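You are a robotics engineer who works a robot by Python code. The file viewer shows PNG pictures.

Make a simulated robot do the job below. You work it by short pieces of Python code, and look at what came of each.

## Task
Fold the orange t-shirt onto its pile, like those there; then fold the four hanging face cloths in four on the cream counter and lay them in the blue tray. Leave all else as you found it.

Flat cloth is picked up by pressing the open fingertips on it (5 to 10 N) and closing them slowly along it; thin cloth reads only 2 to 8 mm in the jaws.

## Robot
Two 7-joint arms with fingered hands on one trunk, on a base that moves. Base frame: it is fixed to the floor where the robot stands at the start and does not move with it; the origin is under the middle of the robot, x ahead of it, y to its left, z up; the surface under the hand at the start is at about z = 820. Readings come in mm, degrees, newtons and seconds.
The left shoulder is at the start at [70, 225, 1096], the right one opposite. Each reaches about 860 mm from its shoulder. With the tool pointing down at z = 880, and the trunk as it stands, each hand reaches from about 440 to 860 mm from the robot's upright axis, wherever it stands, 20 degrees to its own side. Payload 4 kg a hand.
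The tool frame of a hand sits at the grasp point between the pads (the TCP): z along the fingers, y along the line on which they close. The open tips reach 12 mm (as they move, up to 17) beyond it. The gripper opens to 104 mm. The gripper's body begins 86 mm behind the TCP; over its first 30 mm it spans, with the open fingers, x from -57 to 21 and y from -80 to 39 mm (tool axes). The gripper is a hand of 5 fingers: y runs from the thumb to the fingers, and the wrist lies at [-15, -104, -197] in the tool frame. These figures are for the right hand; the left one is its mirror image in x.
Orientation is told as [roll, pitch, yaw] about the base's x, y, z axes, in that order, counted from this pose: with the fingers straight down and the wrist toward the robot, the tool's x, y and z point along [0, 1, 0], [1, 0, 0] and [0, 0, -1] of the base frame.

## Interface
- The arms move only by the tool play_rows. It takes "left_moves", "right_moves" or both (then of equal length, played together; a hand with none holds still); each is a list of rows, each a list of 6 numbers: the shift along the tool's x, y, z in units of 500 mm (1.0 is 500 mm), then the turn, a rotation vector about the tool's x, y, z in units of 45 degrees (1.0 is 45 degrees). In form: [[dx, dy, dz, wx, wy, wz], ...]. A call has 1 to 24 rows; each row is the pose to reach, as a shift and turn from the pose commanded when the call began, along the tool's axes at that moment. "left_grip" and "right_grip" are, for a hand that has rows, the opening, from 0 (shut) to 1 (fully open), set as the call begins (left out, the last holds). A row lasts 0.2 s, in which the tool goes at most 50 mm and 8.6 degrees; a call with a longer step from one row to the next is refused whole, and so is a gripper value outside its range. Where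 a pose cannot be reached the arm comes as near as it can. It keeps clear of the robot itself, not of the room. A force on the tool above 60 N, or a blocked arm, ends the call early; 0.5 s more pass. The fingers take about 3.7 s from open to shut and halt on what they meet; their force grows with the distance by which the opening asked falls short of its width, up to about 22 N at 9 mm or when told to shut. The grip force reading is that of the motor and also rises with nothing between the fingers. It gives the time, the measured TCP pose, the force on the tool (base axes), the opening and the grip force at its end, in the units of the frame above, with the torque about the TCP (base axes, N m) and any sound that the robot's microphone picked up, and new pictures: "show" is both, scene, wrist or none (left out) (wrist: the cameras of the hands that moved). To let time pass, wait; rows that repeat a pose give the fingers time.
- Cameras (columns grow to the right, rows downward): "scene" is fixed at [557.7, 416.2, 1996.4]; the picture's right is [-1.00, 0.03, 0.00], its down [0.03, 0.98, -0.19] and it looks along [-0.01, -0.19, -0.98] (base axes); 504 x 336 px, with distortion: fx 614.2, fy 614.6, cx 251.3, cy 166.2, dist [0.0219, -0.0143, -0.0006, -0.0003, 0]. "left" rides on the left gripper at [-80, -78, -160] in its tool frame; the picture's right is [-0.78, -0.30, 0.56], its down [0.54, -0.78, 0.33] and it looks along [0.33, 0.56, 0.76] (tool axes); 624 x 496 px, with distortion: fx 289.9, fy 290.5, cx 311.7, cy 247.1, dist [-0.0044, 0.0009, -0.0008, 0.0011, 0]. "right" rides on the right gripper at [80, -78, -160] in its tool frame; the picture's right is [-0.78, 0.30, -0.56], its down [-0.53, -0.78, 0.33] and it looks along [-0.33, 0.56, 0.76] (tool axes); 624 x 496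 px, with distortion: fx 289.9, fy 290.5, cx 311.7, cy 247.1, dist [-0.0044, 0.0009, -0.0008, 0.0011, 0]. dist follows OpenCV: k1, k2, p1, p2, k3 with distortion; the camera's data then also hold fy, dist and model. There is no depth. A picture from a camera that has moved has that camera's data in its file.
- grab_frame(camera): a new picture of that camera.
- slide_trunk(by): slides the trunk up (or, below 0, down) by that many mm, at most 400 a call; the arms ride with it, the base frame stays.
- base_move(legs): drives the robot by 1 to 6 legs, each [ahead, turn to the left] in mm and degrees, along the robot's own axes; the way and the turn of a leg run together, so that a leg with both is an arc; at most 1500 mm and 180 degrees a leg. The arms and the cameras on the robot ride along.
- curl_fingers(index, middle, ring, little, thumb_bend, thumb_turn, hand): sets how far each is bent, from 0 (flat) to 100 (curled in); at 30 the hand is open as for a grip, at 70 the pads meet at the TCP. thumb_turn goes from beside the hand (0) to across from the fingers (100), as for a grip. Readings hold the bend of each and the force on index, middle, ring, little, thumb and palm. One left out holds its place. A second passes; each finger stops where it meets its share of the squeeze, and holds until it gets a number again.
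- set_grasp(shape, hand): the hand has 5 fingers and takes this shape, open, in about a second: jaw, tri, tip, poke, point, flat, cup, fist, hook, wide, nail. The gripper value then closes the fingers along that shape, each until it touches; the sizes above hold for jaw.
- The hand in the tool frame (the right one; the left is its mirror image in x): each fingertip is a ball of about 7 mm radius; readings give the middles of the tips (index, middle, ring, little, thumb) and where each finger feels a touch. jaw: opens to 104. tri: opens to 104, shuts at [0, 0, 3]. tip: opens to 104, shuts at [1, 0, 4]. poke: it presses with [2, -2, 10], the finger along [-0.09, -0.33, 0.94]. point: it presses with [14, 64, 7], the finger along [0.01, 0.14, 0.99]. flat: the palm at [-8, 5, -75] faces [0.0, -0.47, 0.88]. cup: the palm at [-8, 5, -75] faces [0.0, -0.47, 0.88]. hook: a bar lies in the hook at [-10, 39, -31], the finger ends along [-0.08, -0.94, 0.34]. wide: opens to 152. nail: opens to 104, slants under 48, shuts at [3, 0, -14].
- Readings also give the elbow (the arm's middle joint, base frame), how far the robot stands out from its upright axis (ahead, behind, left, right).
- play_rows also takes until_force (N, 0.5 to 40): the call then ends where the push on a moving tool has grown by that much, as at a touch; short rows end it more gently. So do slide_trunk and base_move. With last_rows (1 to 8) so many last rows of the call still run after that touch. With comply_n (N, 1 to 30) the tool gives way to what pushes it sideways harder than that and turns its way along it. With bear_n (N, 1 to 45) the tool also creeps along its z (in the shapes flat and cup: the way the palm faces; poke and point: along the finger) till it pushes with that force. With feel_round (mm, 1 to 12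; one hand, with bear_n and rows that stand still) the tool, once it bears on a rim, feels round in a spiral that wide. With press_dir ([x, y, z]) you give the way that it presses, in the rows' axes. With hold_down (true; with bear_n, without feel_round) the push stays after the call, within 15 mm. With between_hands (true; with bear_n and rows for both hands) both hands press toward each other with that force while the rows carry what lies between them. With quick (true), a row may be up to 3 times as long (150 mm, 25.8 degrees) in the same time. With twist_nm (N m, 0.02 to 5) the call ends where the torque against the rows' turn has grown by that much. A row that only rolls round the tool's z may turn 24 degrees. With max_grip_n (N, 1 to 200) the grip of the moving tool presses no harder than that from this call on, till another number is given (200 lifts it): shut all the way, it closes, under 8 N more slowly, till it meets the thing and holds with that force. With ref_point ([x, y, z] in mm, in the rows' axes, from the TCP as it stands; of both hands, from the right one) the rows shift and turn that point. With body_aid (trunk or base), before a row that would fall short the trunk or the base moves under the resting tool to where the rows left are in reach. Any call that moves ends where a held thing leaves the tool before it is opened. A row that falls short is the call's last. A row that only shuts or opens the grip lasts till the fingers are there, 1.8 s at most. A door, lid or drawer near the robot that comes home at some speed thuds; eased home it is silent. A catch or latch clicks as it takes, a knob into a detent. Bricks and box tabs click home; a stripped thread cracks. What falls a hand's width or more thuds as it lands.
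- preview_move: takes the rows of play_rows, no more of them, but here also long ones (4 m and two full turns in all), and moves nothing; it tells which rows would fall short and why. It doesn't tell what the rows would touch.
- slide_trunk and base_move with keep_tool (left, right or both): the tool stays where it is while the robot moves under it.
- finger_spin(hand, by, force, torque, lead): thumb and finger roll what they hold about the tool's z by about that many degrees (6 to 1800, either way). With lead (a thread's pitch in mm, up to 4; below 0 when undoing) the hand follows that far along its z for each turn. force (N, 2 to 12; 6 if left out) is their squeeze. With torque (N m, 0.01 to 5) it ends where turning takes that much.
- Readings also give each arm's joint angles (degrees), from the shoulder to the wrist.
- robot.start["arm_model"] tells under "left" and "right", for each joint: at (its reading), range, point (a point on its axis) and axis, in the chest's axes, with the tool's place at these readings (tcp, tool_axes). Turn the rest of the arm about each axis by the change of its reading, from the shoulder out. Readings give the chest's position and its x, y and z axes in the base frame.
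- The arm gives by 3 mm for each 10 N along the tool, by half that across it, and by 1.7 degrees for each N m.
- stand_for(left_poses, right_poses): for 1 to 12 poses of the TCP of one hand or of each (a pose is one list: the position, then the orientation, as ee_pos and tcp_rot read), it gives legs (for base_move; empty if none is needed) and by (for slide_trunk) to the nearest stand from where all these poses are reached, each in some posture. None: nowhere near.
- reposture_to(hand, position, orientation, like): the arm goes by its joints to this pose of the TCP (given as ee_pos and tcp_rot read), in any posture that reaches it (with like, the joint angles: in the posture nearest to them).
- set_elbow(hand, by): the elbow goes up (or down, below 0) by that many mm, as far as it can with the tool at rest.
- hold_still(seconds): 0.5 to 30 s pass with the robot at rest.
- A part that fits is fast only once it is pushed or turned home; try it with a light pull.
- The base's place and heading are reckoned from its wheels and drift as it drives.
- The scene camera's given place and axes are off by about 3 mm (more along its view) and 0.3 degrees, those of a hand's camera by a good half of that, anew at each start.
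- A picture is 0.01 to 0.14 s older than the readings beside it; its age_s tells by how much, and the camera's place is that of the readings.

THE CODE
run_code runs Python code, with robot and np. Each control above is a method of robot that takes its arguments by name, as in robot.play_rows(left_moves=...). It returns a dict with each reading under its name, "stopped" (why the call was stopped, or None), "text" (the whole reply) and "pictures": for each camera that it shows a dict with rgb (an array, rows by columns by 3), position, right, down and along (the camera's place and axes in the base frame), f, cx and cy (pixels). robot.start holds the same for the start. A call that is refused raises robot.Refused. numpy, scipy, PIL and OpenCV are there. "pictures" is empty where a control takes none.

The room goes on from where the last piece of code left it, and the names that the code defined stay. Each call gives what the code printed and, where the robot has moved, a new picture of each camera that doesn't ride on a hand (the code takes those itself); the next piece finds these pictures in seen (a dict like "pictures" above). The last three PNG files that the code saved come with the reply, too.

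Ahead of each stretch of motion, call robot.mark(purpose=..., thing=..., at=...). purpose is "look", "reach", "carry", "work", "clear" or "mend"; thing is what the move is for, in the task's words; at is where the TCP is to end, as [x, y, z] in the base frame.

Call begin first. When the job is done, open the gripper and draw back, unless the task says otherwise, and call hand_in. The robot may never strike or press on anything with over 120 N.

Request:
begin()

```text
The code runs in /workdir/runs/start0.
clock: 0.0
left_ee_pos: [398.7, 462.7, 1004.3]
left_tcp_rot: [-0.1, 0.0, 0.0]
left_ft_force: [0.0, 0.0, 0.0]
left_wrist_torque: [0.0, 0.0, 0.0]
left_gripper_width: 103.7
left_finger_force: 0.1
left_shape: jaw
left_bend: [30.0, 30.0, 30.0, 30.0, 30.0, 97.0]
left_finger forces: [0.1, 0.0, 0.0, 0.1, 0.1, 0.0]
left_fingertips: [[-6.0, 58.7, 3.4], [11.1, 58.6, 4.3], [27.7, 60.4, 0.7], [43.1, 56.8, -19.3], [-0.9, -59.1, 1.4]]
left_joint angles: [-7.0, 69.8, 45.3, 120.2, 77.3, -96.7, 15.2]
left_elbow: [72.0, 540.0, 994.0]
right_ee_pos: [506.6, 48.9, 1042.5]
right_tcp_rot: [0.0, 0.1, 0.0]
right_ft_force: [0.0, 0.0, 0.0]
right_wrist_torque: [0.0, 0.0, 0.0]
right_gripper_width: 103.7
right_finger_force: 0.1
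right_shape: jaw
right_bend: [30.0, 30.0, 30.0, 30.0, 30.0, 97.0]
right_finger forces: [0.0, 0.0, 0.0, 0.1, 0.0, 0.0]
right_fingertips: [[6.3, 57.8, 2.9], [-10.5, 58.9, 3.9], [-27.2, 59.2, -0.3], [-42.5, 56.9, -19.1], [0.4, -58.9, 1.4]]
right_joint angles: [104.5, 11.4, -80.1, 99.3, -111.0, 98.2, -95.5]
right_elbow: [386.0, -271.0, 1181.0]
trunk travel left (down, up): [-591.0, 349.0]
robot x, y, heading: [1.4, -0.8, -0.1]
stands out: [580.0, 270.0, 610.0, 330.0]
chest position: [0.2, 0.3, 1095.8]
chest axes: [[1.0, 0.0, -0.0002], [0.0, 1.0, -0.0002], [0.0002, 0.0002, 1.0]]
at 0 s; pictures: scene
```

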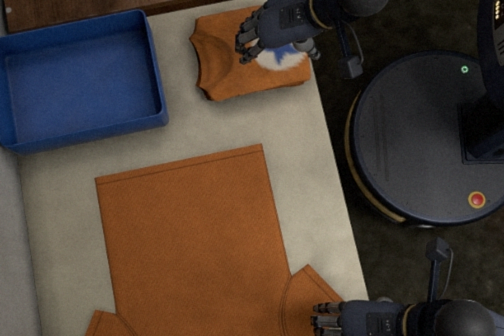

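```python
from PIL import Image
import json
print(robot.start.keys())
def save(p,name,scale=2):
    im=Image.fromarray(p['rgb'])
    if scale!=1: im=im.resize((int(im.width*scale),int(im.height*scale)),Image.LANCZOS)
    im.save(name)
P={}
for c in ['scene','left','right']:
    r=robot.grab_frame(camera=c)
    p=r['pictures'][c]; P[c]=p
    print(c,{k:v for k,v in p.items() if k!='rgb'})
    save(p,f'{c}0.png',2.5 if c=='scene' else 2)
print(robot.start['arm_model'])
print([m for m in dir(robot) if not m.startswith('_')])
```

```text
dict_keys(['stopped', 'text', 'clock', 'left_ee_pos', 'left_tcp_rot', 'left_ft_force', 'left_wrist_torque', 'left_gripper_width', 'left_finger_force', 'left_shape', 'left_bend', 'left_finger forces', 'left_fingertips', 'left_joint angles', 'left_elbow', 'right_ee_pos', 'right_tcp_rot', 'right_ft_force', 'right_wrist_torque', 'right_gripper_width', 'right_finger_force', 'right_shape', 'right_bend', 'right_finger forces', 'right_fingertips', 'right_joint angles', 'right_elbow', 'trunk travel left (down, up)', 'robot x, y, heading', 'stands out', 'chest position', 'chest axes', 'pictures', 'arm_model'])
scene {'position': array([ 557.7,  416.2, 1996.4]), 'right': array([-0.9996,  0.0277,  0.    ]), 'down': array([ 0.0272,  0.9805, -0.1945]), 'along': array([-0.0054, -0.1944, -0.9809]), 'f': 614.2, 'cx': 251.3, 'cy': 166.2, 'fy': 614.6, 'dist': array([ 0.0219, -0.0143, -0.0006, -0.0003,  0.    ]), 'model': 'radial', 'age_s': 0.053}
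left {'position': array([ 321. ,  382.2, 1164.2]), 'right': array([-0.2976, -0.775 , -0.5575]), 'down': array([-0.7761,  0.5365, -0.3316]), 'along': array([ 0.556 ,  0.334 , -0.7611]), 'f': 289.9, 'cx': 311.7, 'cy': 247.1, 'fy': 290.5, 'dist': array([-0.0044,  0.0009, -0.0008,  0.0011,  0.    ]), 'model': 'radial', 'age_s': 0.033}
right {'position': array([ 428.4,  127.9, 1203.3]), 'right': array([ 0.2961, -0.778 ,  0.5541]), 'down': array([-0.7784, -0.5328, -0.332 ]), 'along': array([ 0.5535, -0.333 , -0.7634]), 'f': 289.9, 'cx': 311.7, 'cy': 247.1, 'fy': 290.5, 'dist': array([-0.0044,  0.0009, -0.0008,  0.0011,  0.    ]), 'model': 'radial', 'age_s': 0.047}
{'left': {'at': [-7.03, 69.76, 45.32, 120.22, 77.3, -96.73, 15.2], 'range': [[-66.0, 170.0], [-23.0, 147.0], [-147.0, 147.0], [2.0, 144.0], [-164.0, 164.0], [-115.0, 115.0], [-172.0, 172.0]], 'point': [[69.8, 154.8, 0.1], [69.8, 224.8, 0.1], [65.7, 317.7, -33.8], [71.5, 539.3, -101.6], [147.5, 532.2, -35.2], [294.0, 477.5, 106.2], [327.1, 477.4, 62.3]], 'axis': [[0.0, -1.0, -0.0002], [0.9925, 0.0, -0.1222], [0.0423, -0.9383, 0.3431], [0.625, -0.2431, -0.7418], [-0.6948, 0.2599, -0.6706], [-0.2096, -0.9651, -0.1568], [-0.6018, 0.0009, 0.7987]], 'slides': [False, False, False, False, False, False, False], 'tcp': [398.4, 462.3, -91.1], 'tool_axes': [[0.0003, 1.0, -0.001], [1.0, -0.0003, -0.0001], [-0.0001, -0.001, -1.0]]}, 'right': {'at': [104.52, 11.43, -80.15, 99.29, -110.97, 98.21, -95.54], 'range': [[-66.0, 170.0], [-23.0, 147.0], [-147.0, 147.0], [2.0, 144.0], [-164.0, 164.0], [-115.0, 115.0], [-172.0, 172.0]], 'point': [[69.8, -155.2, 0.0], [69.8, -225.2, 0.0], [163.8, -244.8, 24.4], [385.9, -271.3, 85.5], [404.2, -174.4, 108.1], [402.2, 33.2, 144.4], [435.2, 33.3, 100.4]], 'axis': [[0.0, -1.0, -0.0002], [0.2509,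 0.0002, -0.968], [0.9488, -0.1982, 0.2459], [-0.2801, -0.1679, 0.9452], [-0.0091, 0.985, 0.1722], [-0.7962, 0.0971, -0.5973], [0.6001, 0.0005, -0.7999]], 'slides': [False, False, False, False, False, False, False], 'tcp': [506.3, 48.4, -53.0], 'tool_axes': [[0.0001, 1.0, 0.0007], [1.0, -0.0001, -0.0021], [-0.0021, 0.0007, -1.0]]}}
['Refused', 'start']
at 0 s; pictures: scene0.png, left0.png, right0.png
```

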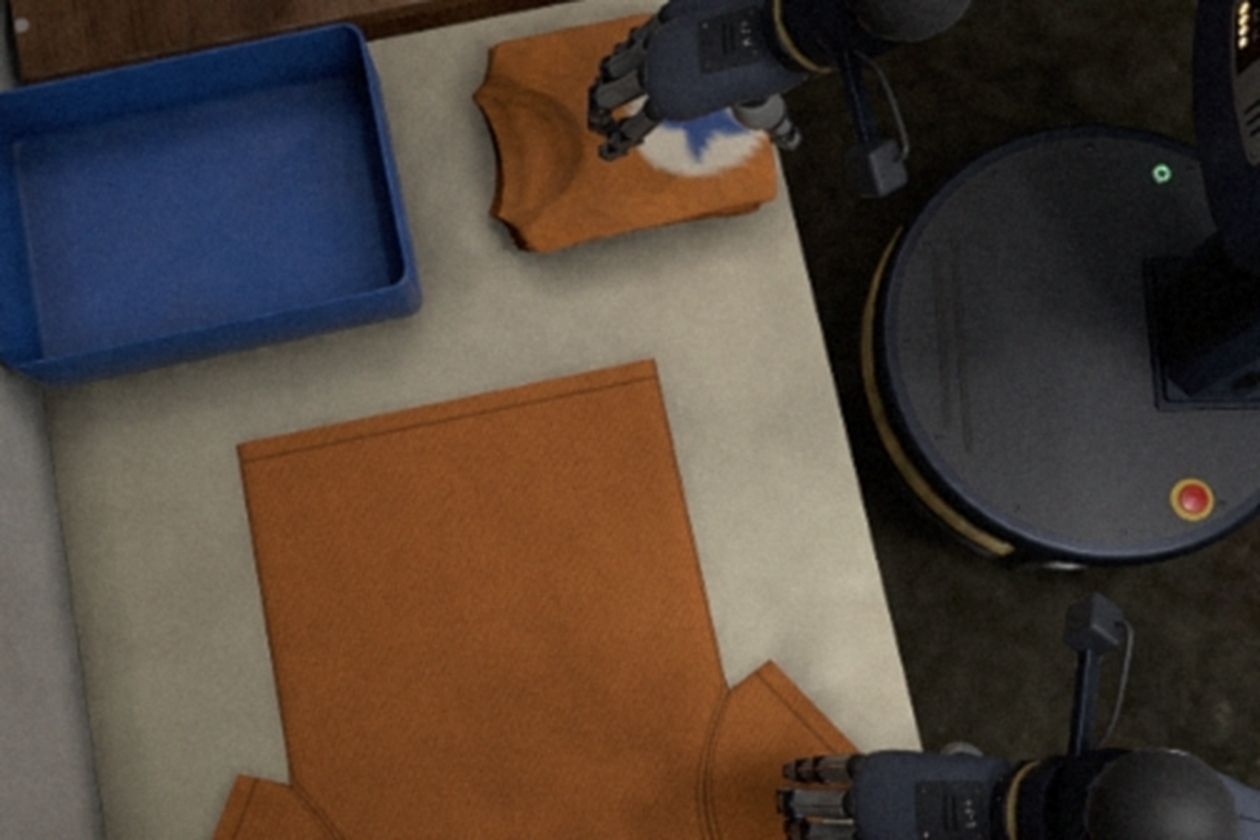

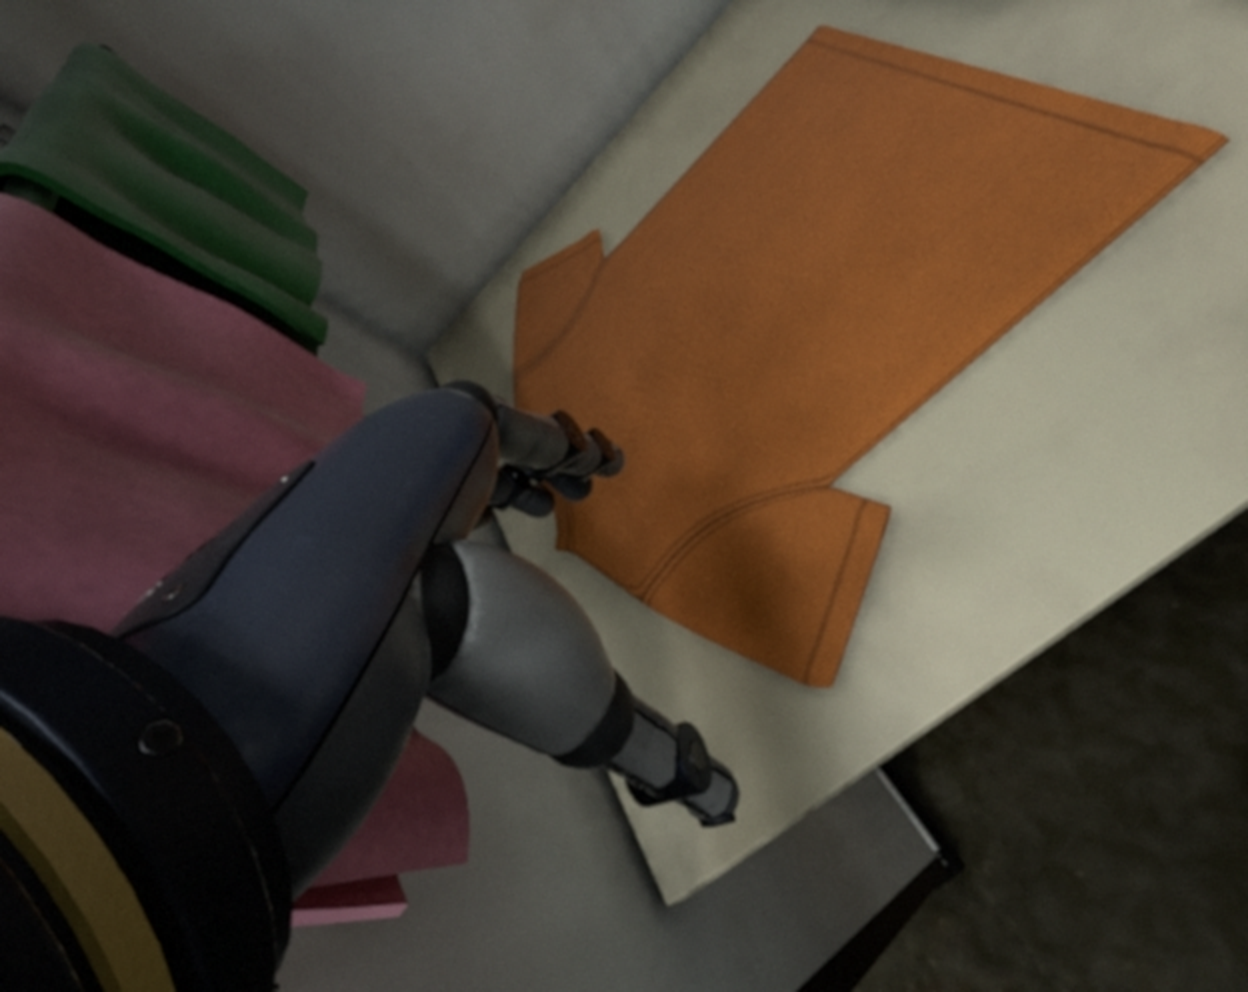

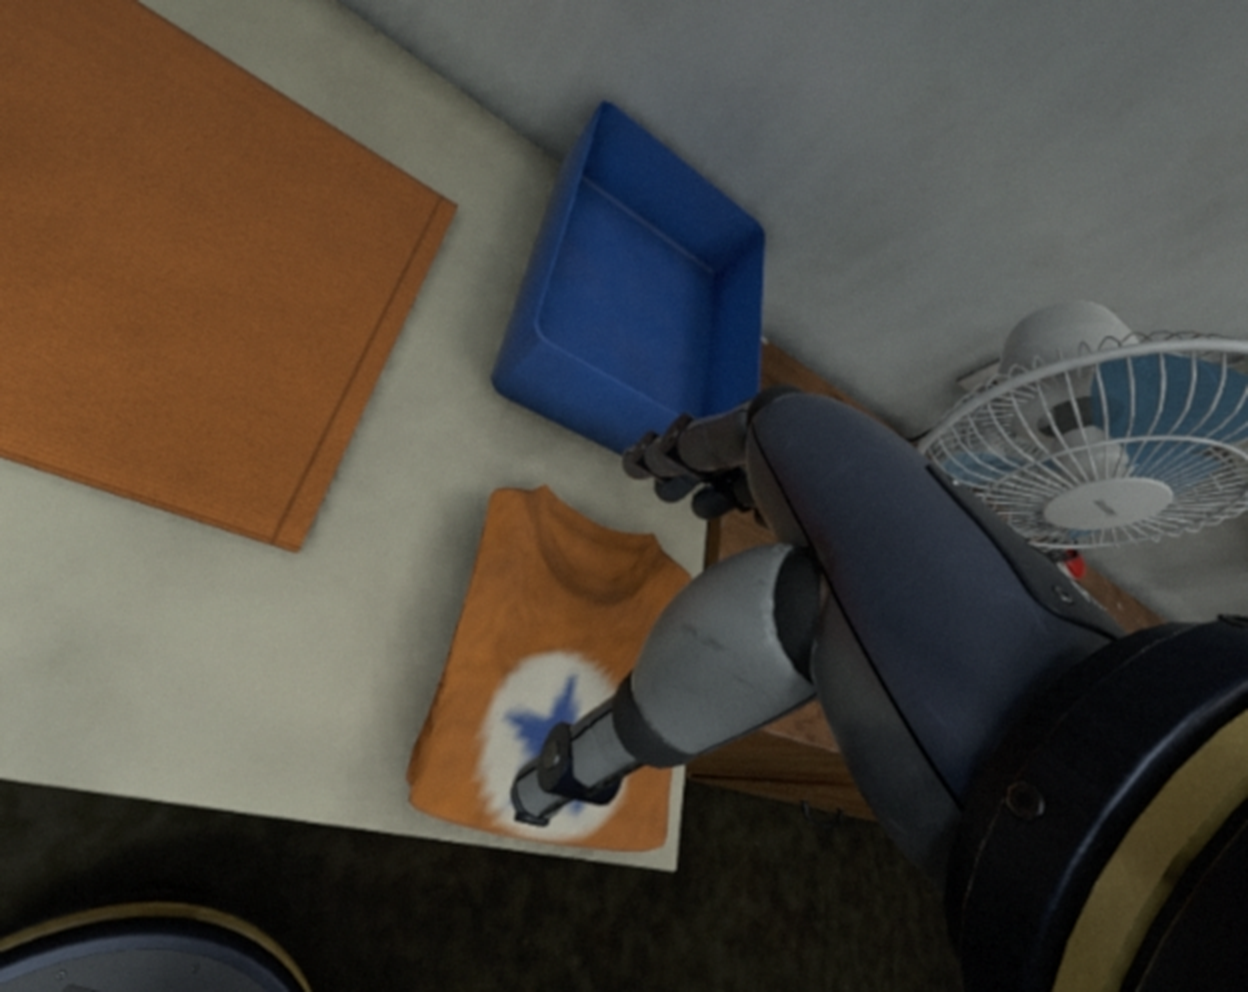

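```python
import cv2
from scipy.spatial.transform import Rotation as Rot
from PIL import ImageDraw
def K(p): return np.array([[p['f'],0,p['cx']],[0,p.get('fy',p['f']),p['cy']],[0,0,1.]])
def Rc(p): return np.array([p['right'],p['down'],p['along']],float)
def proj(p,X):
    X=np.asarray(X,float).reshape(-1,3)
    c=(X-np.array(p['position']))@Rc(p).T
    z=np.maximum(c[:,2],1e-3)
    x=c[:,0]/z;y=c[:,1]/z
    k1,k2,p1,p2,k3=p['dist']
    r2=x*x+y*y; r2c=np.minimum(r2,3)
    d=1+k1*r2c+k2*r2c**2
    xd=x*d+2*p1*x*y+p2*(r2+2*x*x); yd=y*d+p1*(r2+2*y*y)+2*p2*x*y
    uv=np.stack([p['f']*xd+p['cx'],p['fy']*yd+p['cy']],1)
    uv[(c[:,2]<1)|(r2>3)]=-1e4
    return uv
def ray(p,u,v):
    n=cv2.undistortPoints(np.array([[[u,v]]],float),K(p),np.array(p['dist'],float))[0,0]
    d=np.array([n[0],n[1],1])@Rc(p); return np.array(p['position'],float),d/np.linalg.norm(d)
def onz(p,u,v,z=820):
    o,d=ray(p,u,v); return o+d*(z-o[2])/d[2]
def tri(*obs):
    A=np.zeros((3,3));b=np.zeros(3);rs=[]
    for p,u,v in obs:
        o,d=ray(p,u,v);M=np.eye(3)-np.outer(d,d);A+=M;b+=M@o;rs.append((o,M))
    X=np.linalg.solve(A,b);return X,[round(float(np.linalg.norm(M@(X-o))),1) for o,M in rs]
def ortho(p,x0=250,x1=1050,y0=-150,y1=900,z=820,s=1.0,grid=50,name=None):
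    # picture: up = +x, left = +y
    W=int((y1-y0)*s);H=int((x1-x0)*s)
    ys=y1-np.arange(W)/s;xs=x1-np.arange(H)/s
    Y,X=np.meshgrid(ys,xs)
    uv=proj(p,np.stack([X.ravel(),Y.ravel(),np.full(X.size,z)],1)).astype(np.float32)
    im=cv2.remap(p['rgb'],uv[:,0].reshape(H,W),uv[:,1].reshape(H,W),cv2.INTER_CUBIC)
    im=Image.fromarray(im)
    if grid:
        d=ImageDraw.Draw(im,'RGBA')
        for x in range(int(np.ceil(x0/grid)*grid),int(x1)+1,grid):
            d.line([(0,(x1-x)*s),(W,(x1-x)*s)],fill=(255,255,255,60));d.text((2,(x1-x)*s),str(x),fill=(255,255,0))
        for y in range(int(np.ceil(y0/grid)*grid),int(y1)+1,grid):
            d.line([((y1-y)*s,0),((y1-y)*s,H)],fill=(255,255,255,60));d.text(((y1-y)*s+2,2),str(y),fill=(255,255,0))
    if name: im.save(name)
    return im
for c in P: ortho(P[c],name=f'o_{c}.png',y0=-250,s=1.1)
print(tri((P['scene'],654/2.5,360/2.5),(P['left'],1228/2,138/2),(P['right'],298/2,551/2)))
print(tri((P['scene'],237/2.5,445/2.5),(P['left'],823/2,26/2),(P['right'],457/2,206/2)))
```

```text
(array([531.64720715, 144.83453747, 831.27010186]), [3.4, 2.4, 1.2])
(array([852.78797422, 202.35056626, 827.3668164 ]), [3.0, 0.8, 2.6])
at 0 s; pictures: o_scene.png, o_left.png, o_right.png
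```

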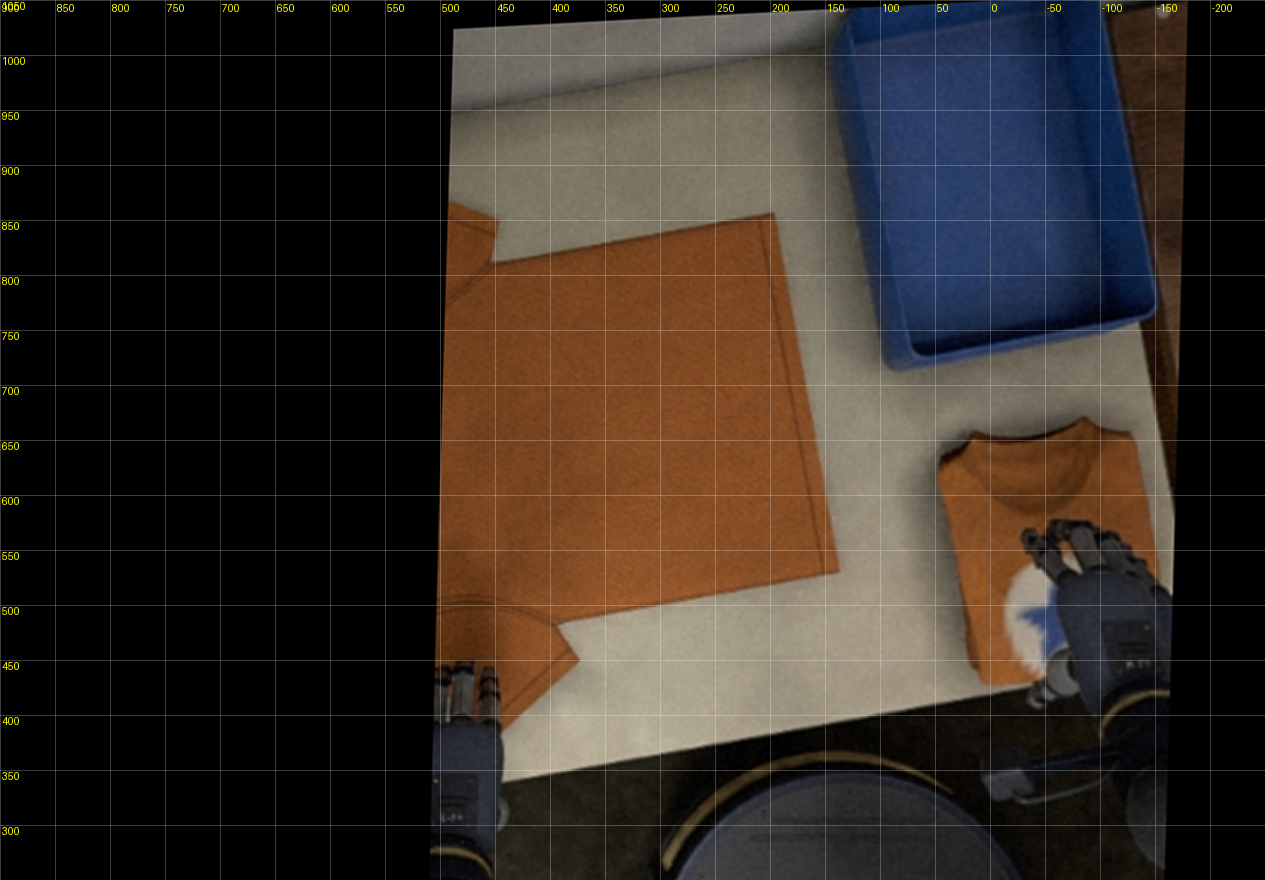

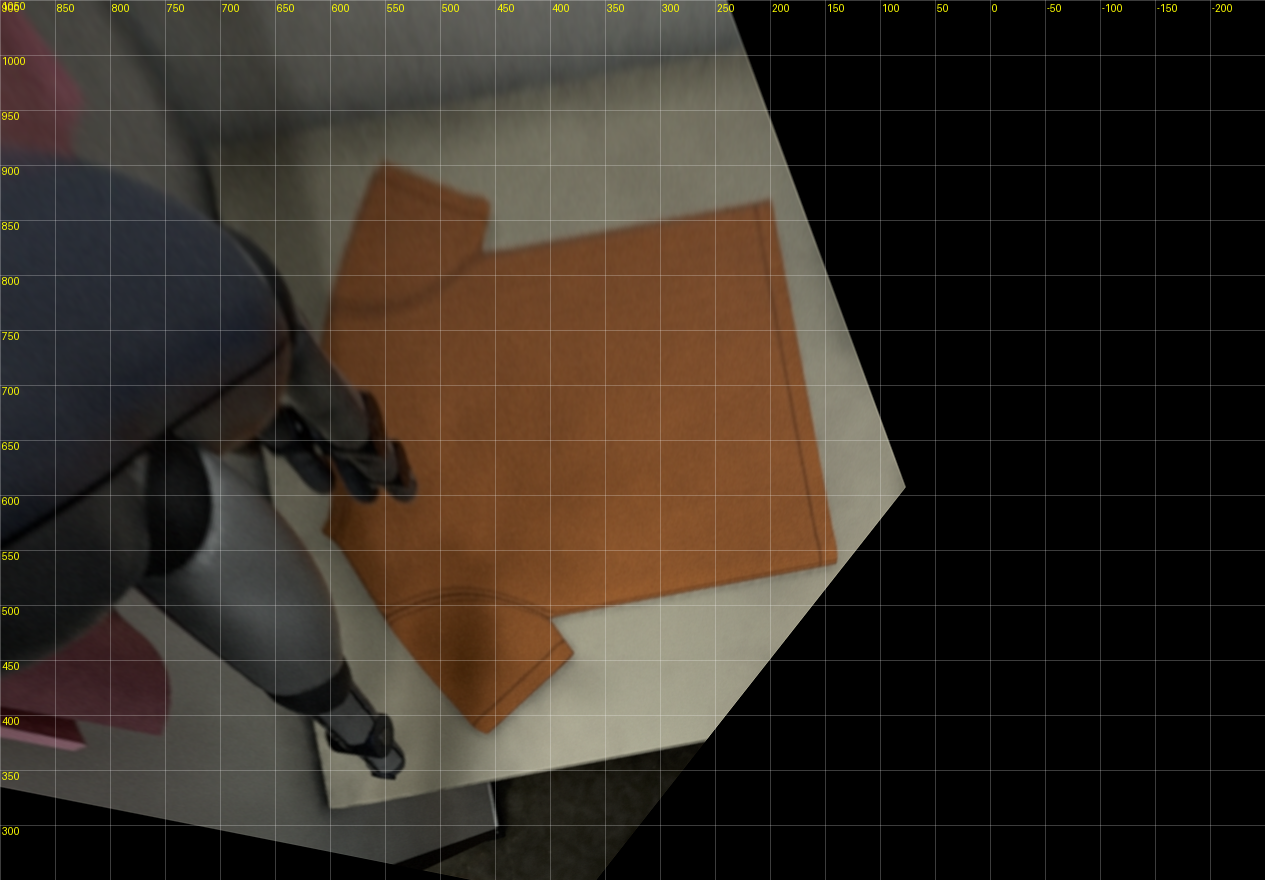

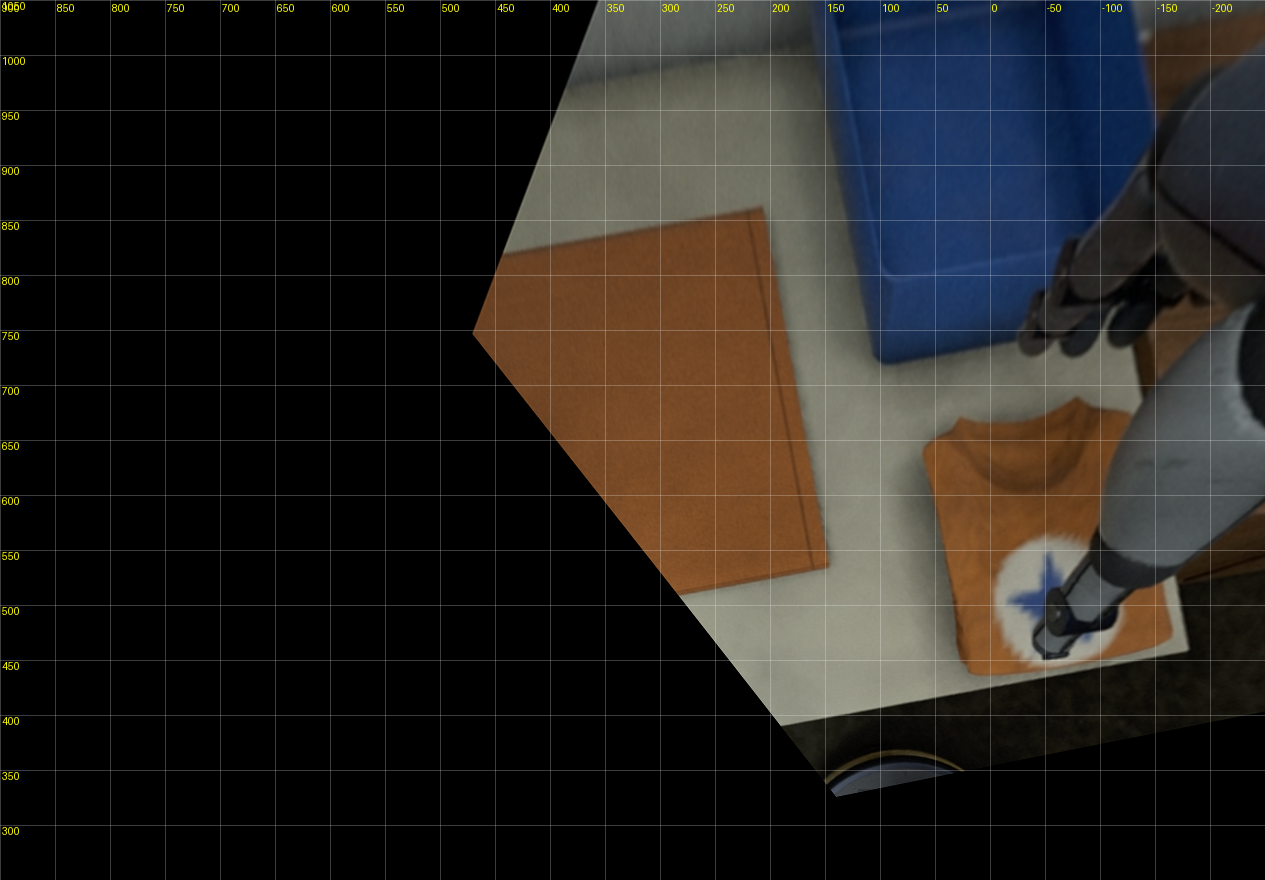

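```python
TH=np.radians(10.3)
RW=np.array([[np.cos(TH),-np.sin(TH),0],[np.sin(TH),np.cos(TH),0],[0,0,1]])
def W(c): return RW@np.asarray(c,float)      # counter -> base
def C(w): return RW.T@np.asarray(w,float)    # base -> counter
def onplane(p,u,v,ax,val):
    o,d=ray(p,u,v);o=C(o);d=C(d);return o+d*(val-o[ax])/d[ax]
np.set_printoptions(precision=1,suppress=True)
L=P['left'];Rr=P['right'];S=P['scene']
print('floor pts')
for uv in [(950,868),(800,990),(878,770),(940,858),(850,990)]:
    print(uv,onplane(L,uv[0]/2,uv[1]/2,2,0),onplane(L,uv[0]/2,uv[1]/2,1,535))
print('counter corners',[onplane(L,a/2,b/2,2,822) for a,b in [(668,905),(428,355),(1240,505)]])
print('cloth')
for uv in [(362,388),(467,860),(407,910),(0,195),(325,335),(305,195),(90,45),(0,165)]:
    print(uv,[onplane(L,uv[0]/2,uv[1]/2,1,v) for v in (450,480,510)])
print('pile')
for s,r in [((475,97),(654,535)),((492,212),(545,486)),((530,251),(492,492)),((775,197),(412,800))]:
    X,e=tri((S,s[0]/2.5,s[1]/2.5),(Rr,r[0]/2,r[1]/2));print(C(X),e)
print('tray')
for s,r in [((406,280),(538,328)),((418,310),(493,382))]:
    X,e=tri((S,s[0]/2.5,s[1]/2.5),(Rr,r[0]/2,r[1]/2));print(C(X),e)
print('shirt')
for s,r in [((771,660),(890,508)),((728,690),(832,486)),((239,775),(598,230)),((291,785),(605,260))]:
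    X,e=tri((S,s[0]/2.5,s[1]/2.5),(L,r[0]/2,r[1]/2));print(C(X),e)
def crop(p,box,name,s=5,gain=1.0):
    a=np.clip(p['rgb'].astype(float)*gain,0,255).astype(np.uint8)
    im=Image.fromarray(a).crop(box);im=im.resize((int(im.width*s),int(im.height*s)),Image.LANCZOS);im.save(name)
crop(Rr,(180,220,380,450),'c1.png',5,1.5)
crop(S,(170,0,330,120),'c2.png',7,1.5)
crop(L,(0,0,312,496),'c3.png',2.5,1.8)
```

```text
floor pts
(950, 868) [323.2 553.    0. ] [327.9 535.   89.4]
(800, 990) [291.2 878.5   0. ] [348.2 535.  714.3]
(878, 770) [483.8 553.5   0. ] [476.  535.   91.6]
(940, 858) [339.9 556.5   0. ] [343.9 535.  105.1]
(850, 990) [260.3 800.6   0. ] [328.6 535.  641.6]
counter corners [array([417.1, 532. , 822. ]), array([1017. ,  532.8,  822. ]), array([418.1, 189.8, 822. ])]
cloth
(362, 388) [array([ 667.8,  450. , 1026.5]), array([732.6, 480. , 995. ]), array([797.4, 510. , 963.6])]
(467, 860) [array([ 431.2,  450. , 1036.5]), array([ 441.9,  480. , 1007.3]), array([452.6, 510. , 978.2])]
(407, 910) [array([ 423. ,  450. , 1057.8]), array([ 431.9,  480. , 1033.5]), array([ 440.8,  510. , 1009.1])]
(0, 195) [array([ 669.7,  450. , 1167.1]), array([ 734.9,  480. , 1167.7]), array([ 800.1,  510. , 1168.4])]
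(325, 335) [array([ 706.7,  450. , 1042.4]), array([ 780.3,  480. , 1014.6]), array([854. , 510. , 986.8])]
(305, 195) [array([ 949.4,  450. , 1029.8]), array([1078.5,  480. ,  999.1]), array([1207.6,  510. ,  968.4])]
(90, 45) [array([ 926.9,  450. , 1168.7]), array([1050.8,  480. , 1169.8]), array([1174.8,  510. , 1170.8])]
(0, 165) [array([ 693. ,  450. , 1170.9]), array([ 763.5,  480. , 1172.4]), array([ 834.,  510., 1174.])]
pile
[ 643.3 -183.8  854.1] [3.6, 3.6]
[647.2 -87.7 849.8] [5.0, 5.0]
[623.8 -49.6 854.5] [4.6, 4.6]
[438.2 -37.2 912.1] [2.2, 2.2]
tray
[716.6 -28.6 916.3] [2.9, 2.9]
[718.4 -27.8 838.6] [2.6, 2.6]
shirt
[509.9 290.6 835.1] [2.1, 2.1]
[545.6 304.9 829. ] [1.4, 1.4]
[912.2 291.7 831.3] [2.7, 2.7]
[877.  306.7 826.4] [2.6, 2.6]
at 0 s; pictures: c1.png, c2.png, c3.png
```

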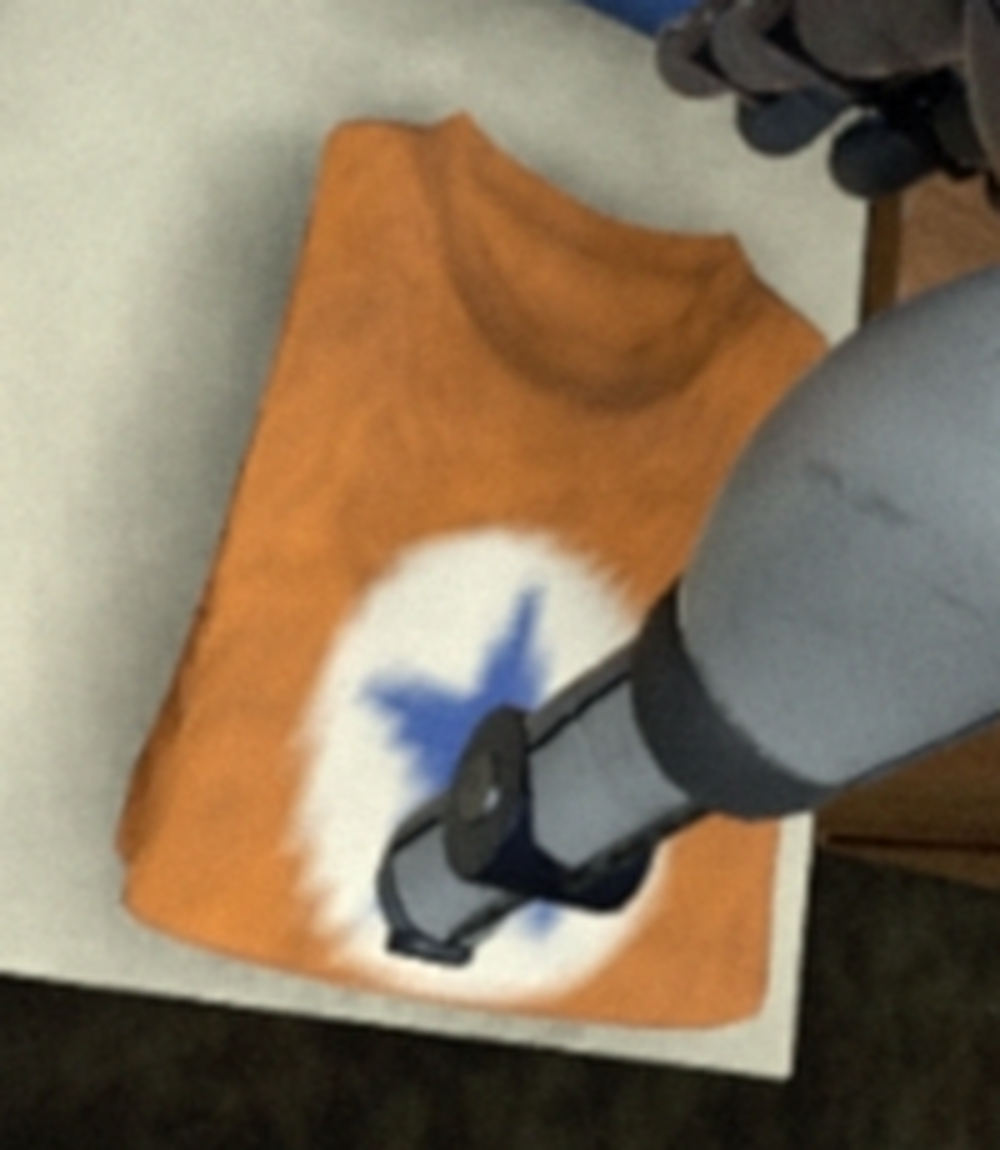

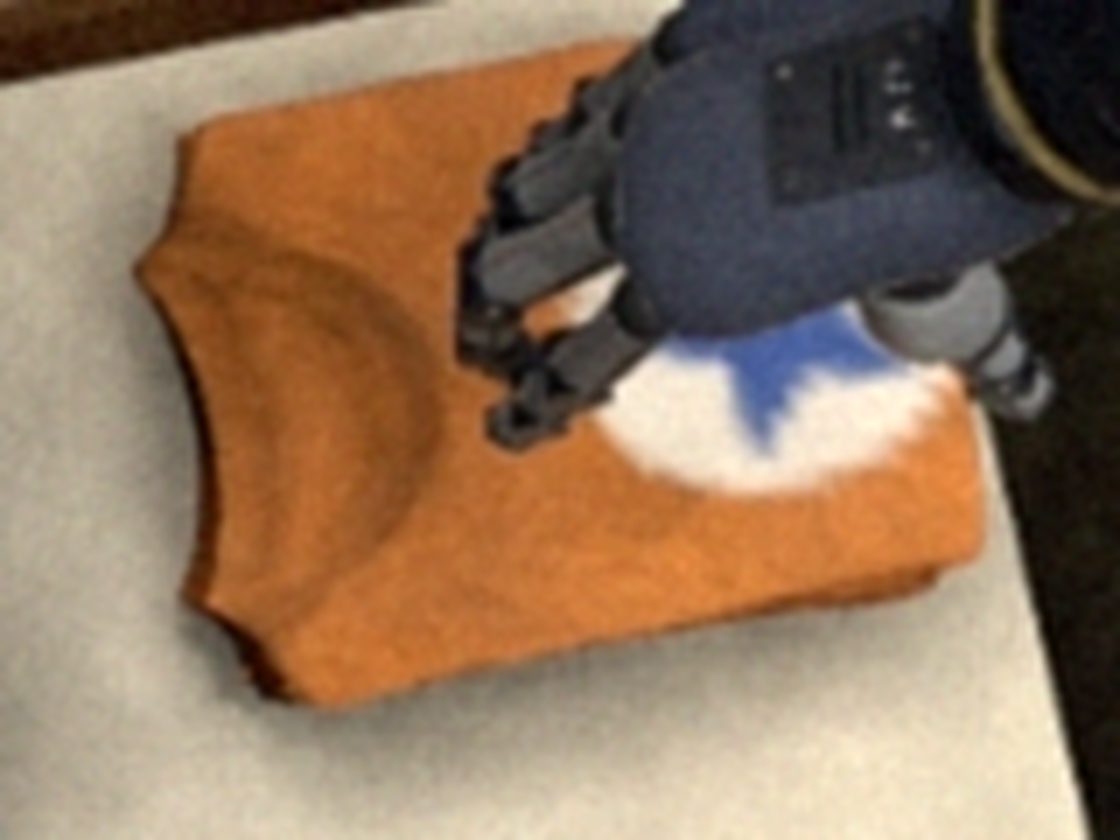

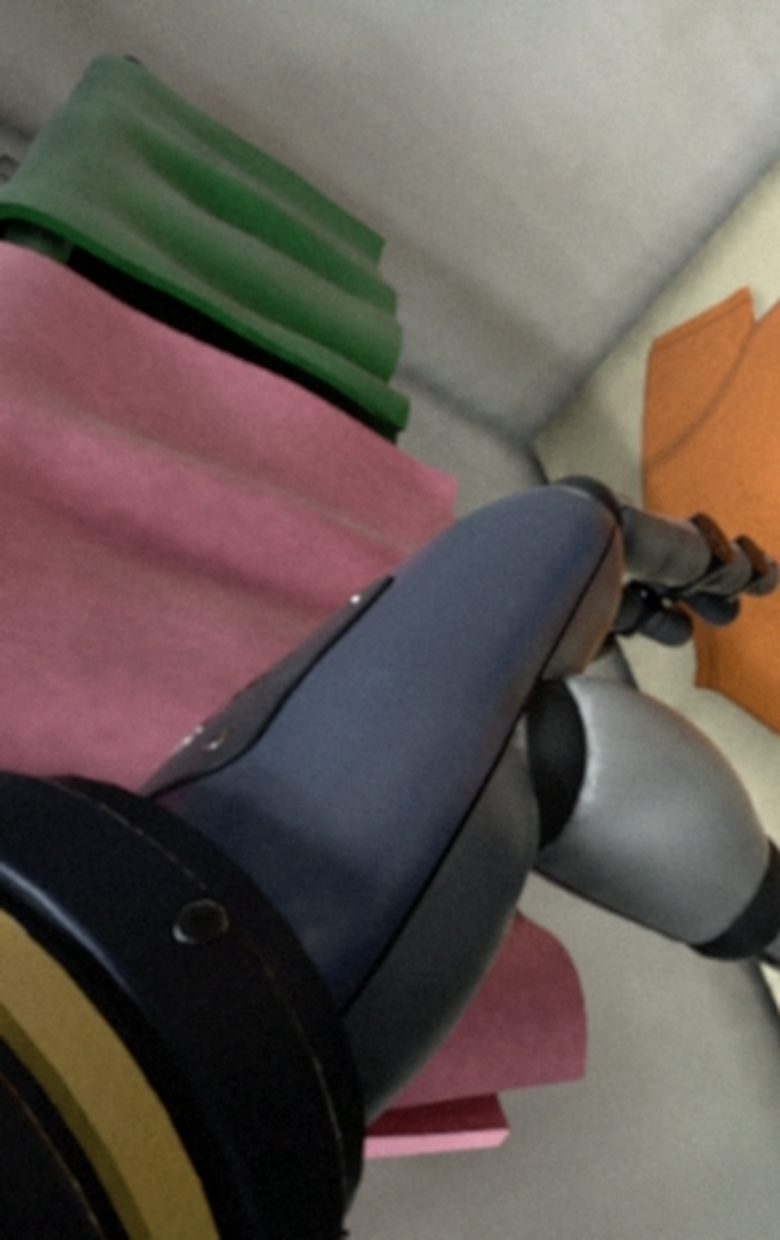

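```python
def ortho(p,x0=380,x1=1050,y0=-300,y1=600,z=824,s=1.4,grid=50,name=None,gain=1.3):
    Wd=int((y1-y0)*s);H=int((x1-x0)*s)
    ys=y1-np.arange(Wd)/s;xs=x1-np.arange(H)/s
    Y,X=np.meshgrid(ys,xs)
    uv=proj(p,np.stack([X.ravel(),Y.ravel(),np.full(X.size,z)],1)@RW.T).astype(np.float32)
    im=cv2.remap(p['rgb'],uv[:,0].reshape(H,Wd),uv[:,1].reshape(H,Wd),cv2.INTER_CUBIC)
    im=Image.fromarray(np.clip(im*float(gain),0,255).astype(np.uint8))
    if grid:
        d=ImageDraw.Draw(im,'RGBA')
        for x in range(int(np.ceil(x0/grid)*grid),int(x1)+1,grid):
            d.line([(0,(x1-x)*s),(Wd,(x1-x)*s)],fill=(255,255,255,60));d.text((2,(x1-x)*s),str(x),fill=(255,255,0))
        for y in range(int(np.ceil(y0/grid)*grid),int(y1)+1,grid):
            d.line([((y1-y)*s,0),((y1-y)*s,H)],fill=(255,255,255,60));d.text(((y1-y)*s+2,2),str(y),fill=(255,255,0))
    if name: im.save(name)
    return im
def side(ims,name):
    w=sum(i.width for i in ims);h=max(i.height for i in ims);o=Image.new('RGB',(w,h));x=0
    for i in ims:o.paste(i,(x,0));x+=i.width
    o.save(name)
side([ortho(p,400,720,-290,0,z=852,s=2.4,grid=20) for p in (S,Rr)],'a.png')
ortho(L,400,1050,0,600,z=826,s=1.7,name='b.png')
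ortho(S,400,1080,-300,450,z=826,s=1.6,name='c.png')
r=robot.preview_move(left_moves=[[0,0.1,0.2,0,0,0]])
print(r['text'],r.keys())
```

```text
every row is in reach
left fingertips at the last pose, as now bent (base frame): [[507.0, 456.0, 902.0], [508.0, 473.0, 901.0], [509.0, 490.0, 905.0], [506.0, 505.0, 923.0], [390.0, 462.0, 903.0]] dict_keys(['stopped', 'text', 'every row is in reach', 'left fingertips at the last pose, as now bent (base frame)', 'pictures'])
at 0 s; pictures: scene, a.png, b.png, c.png
```

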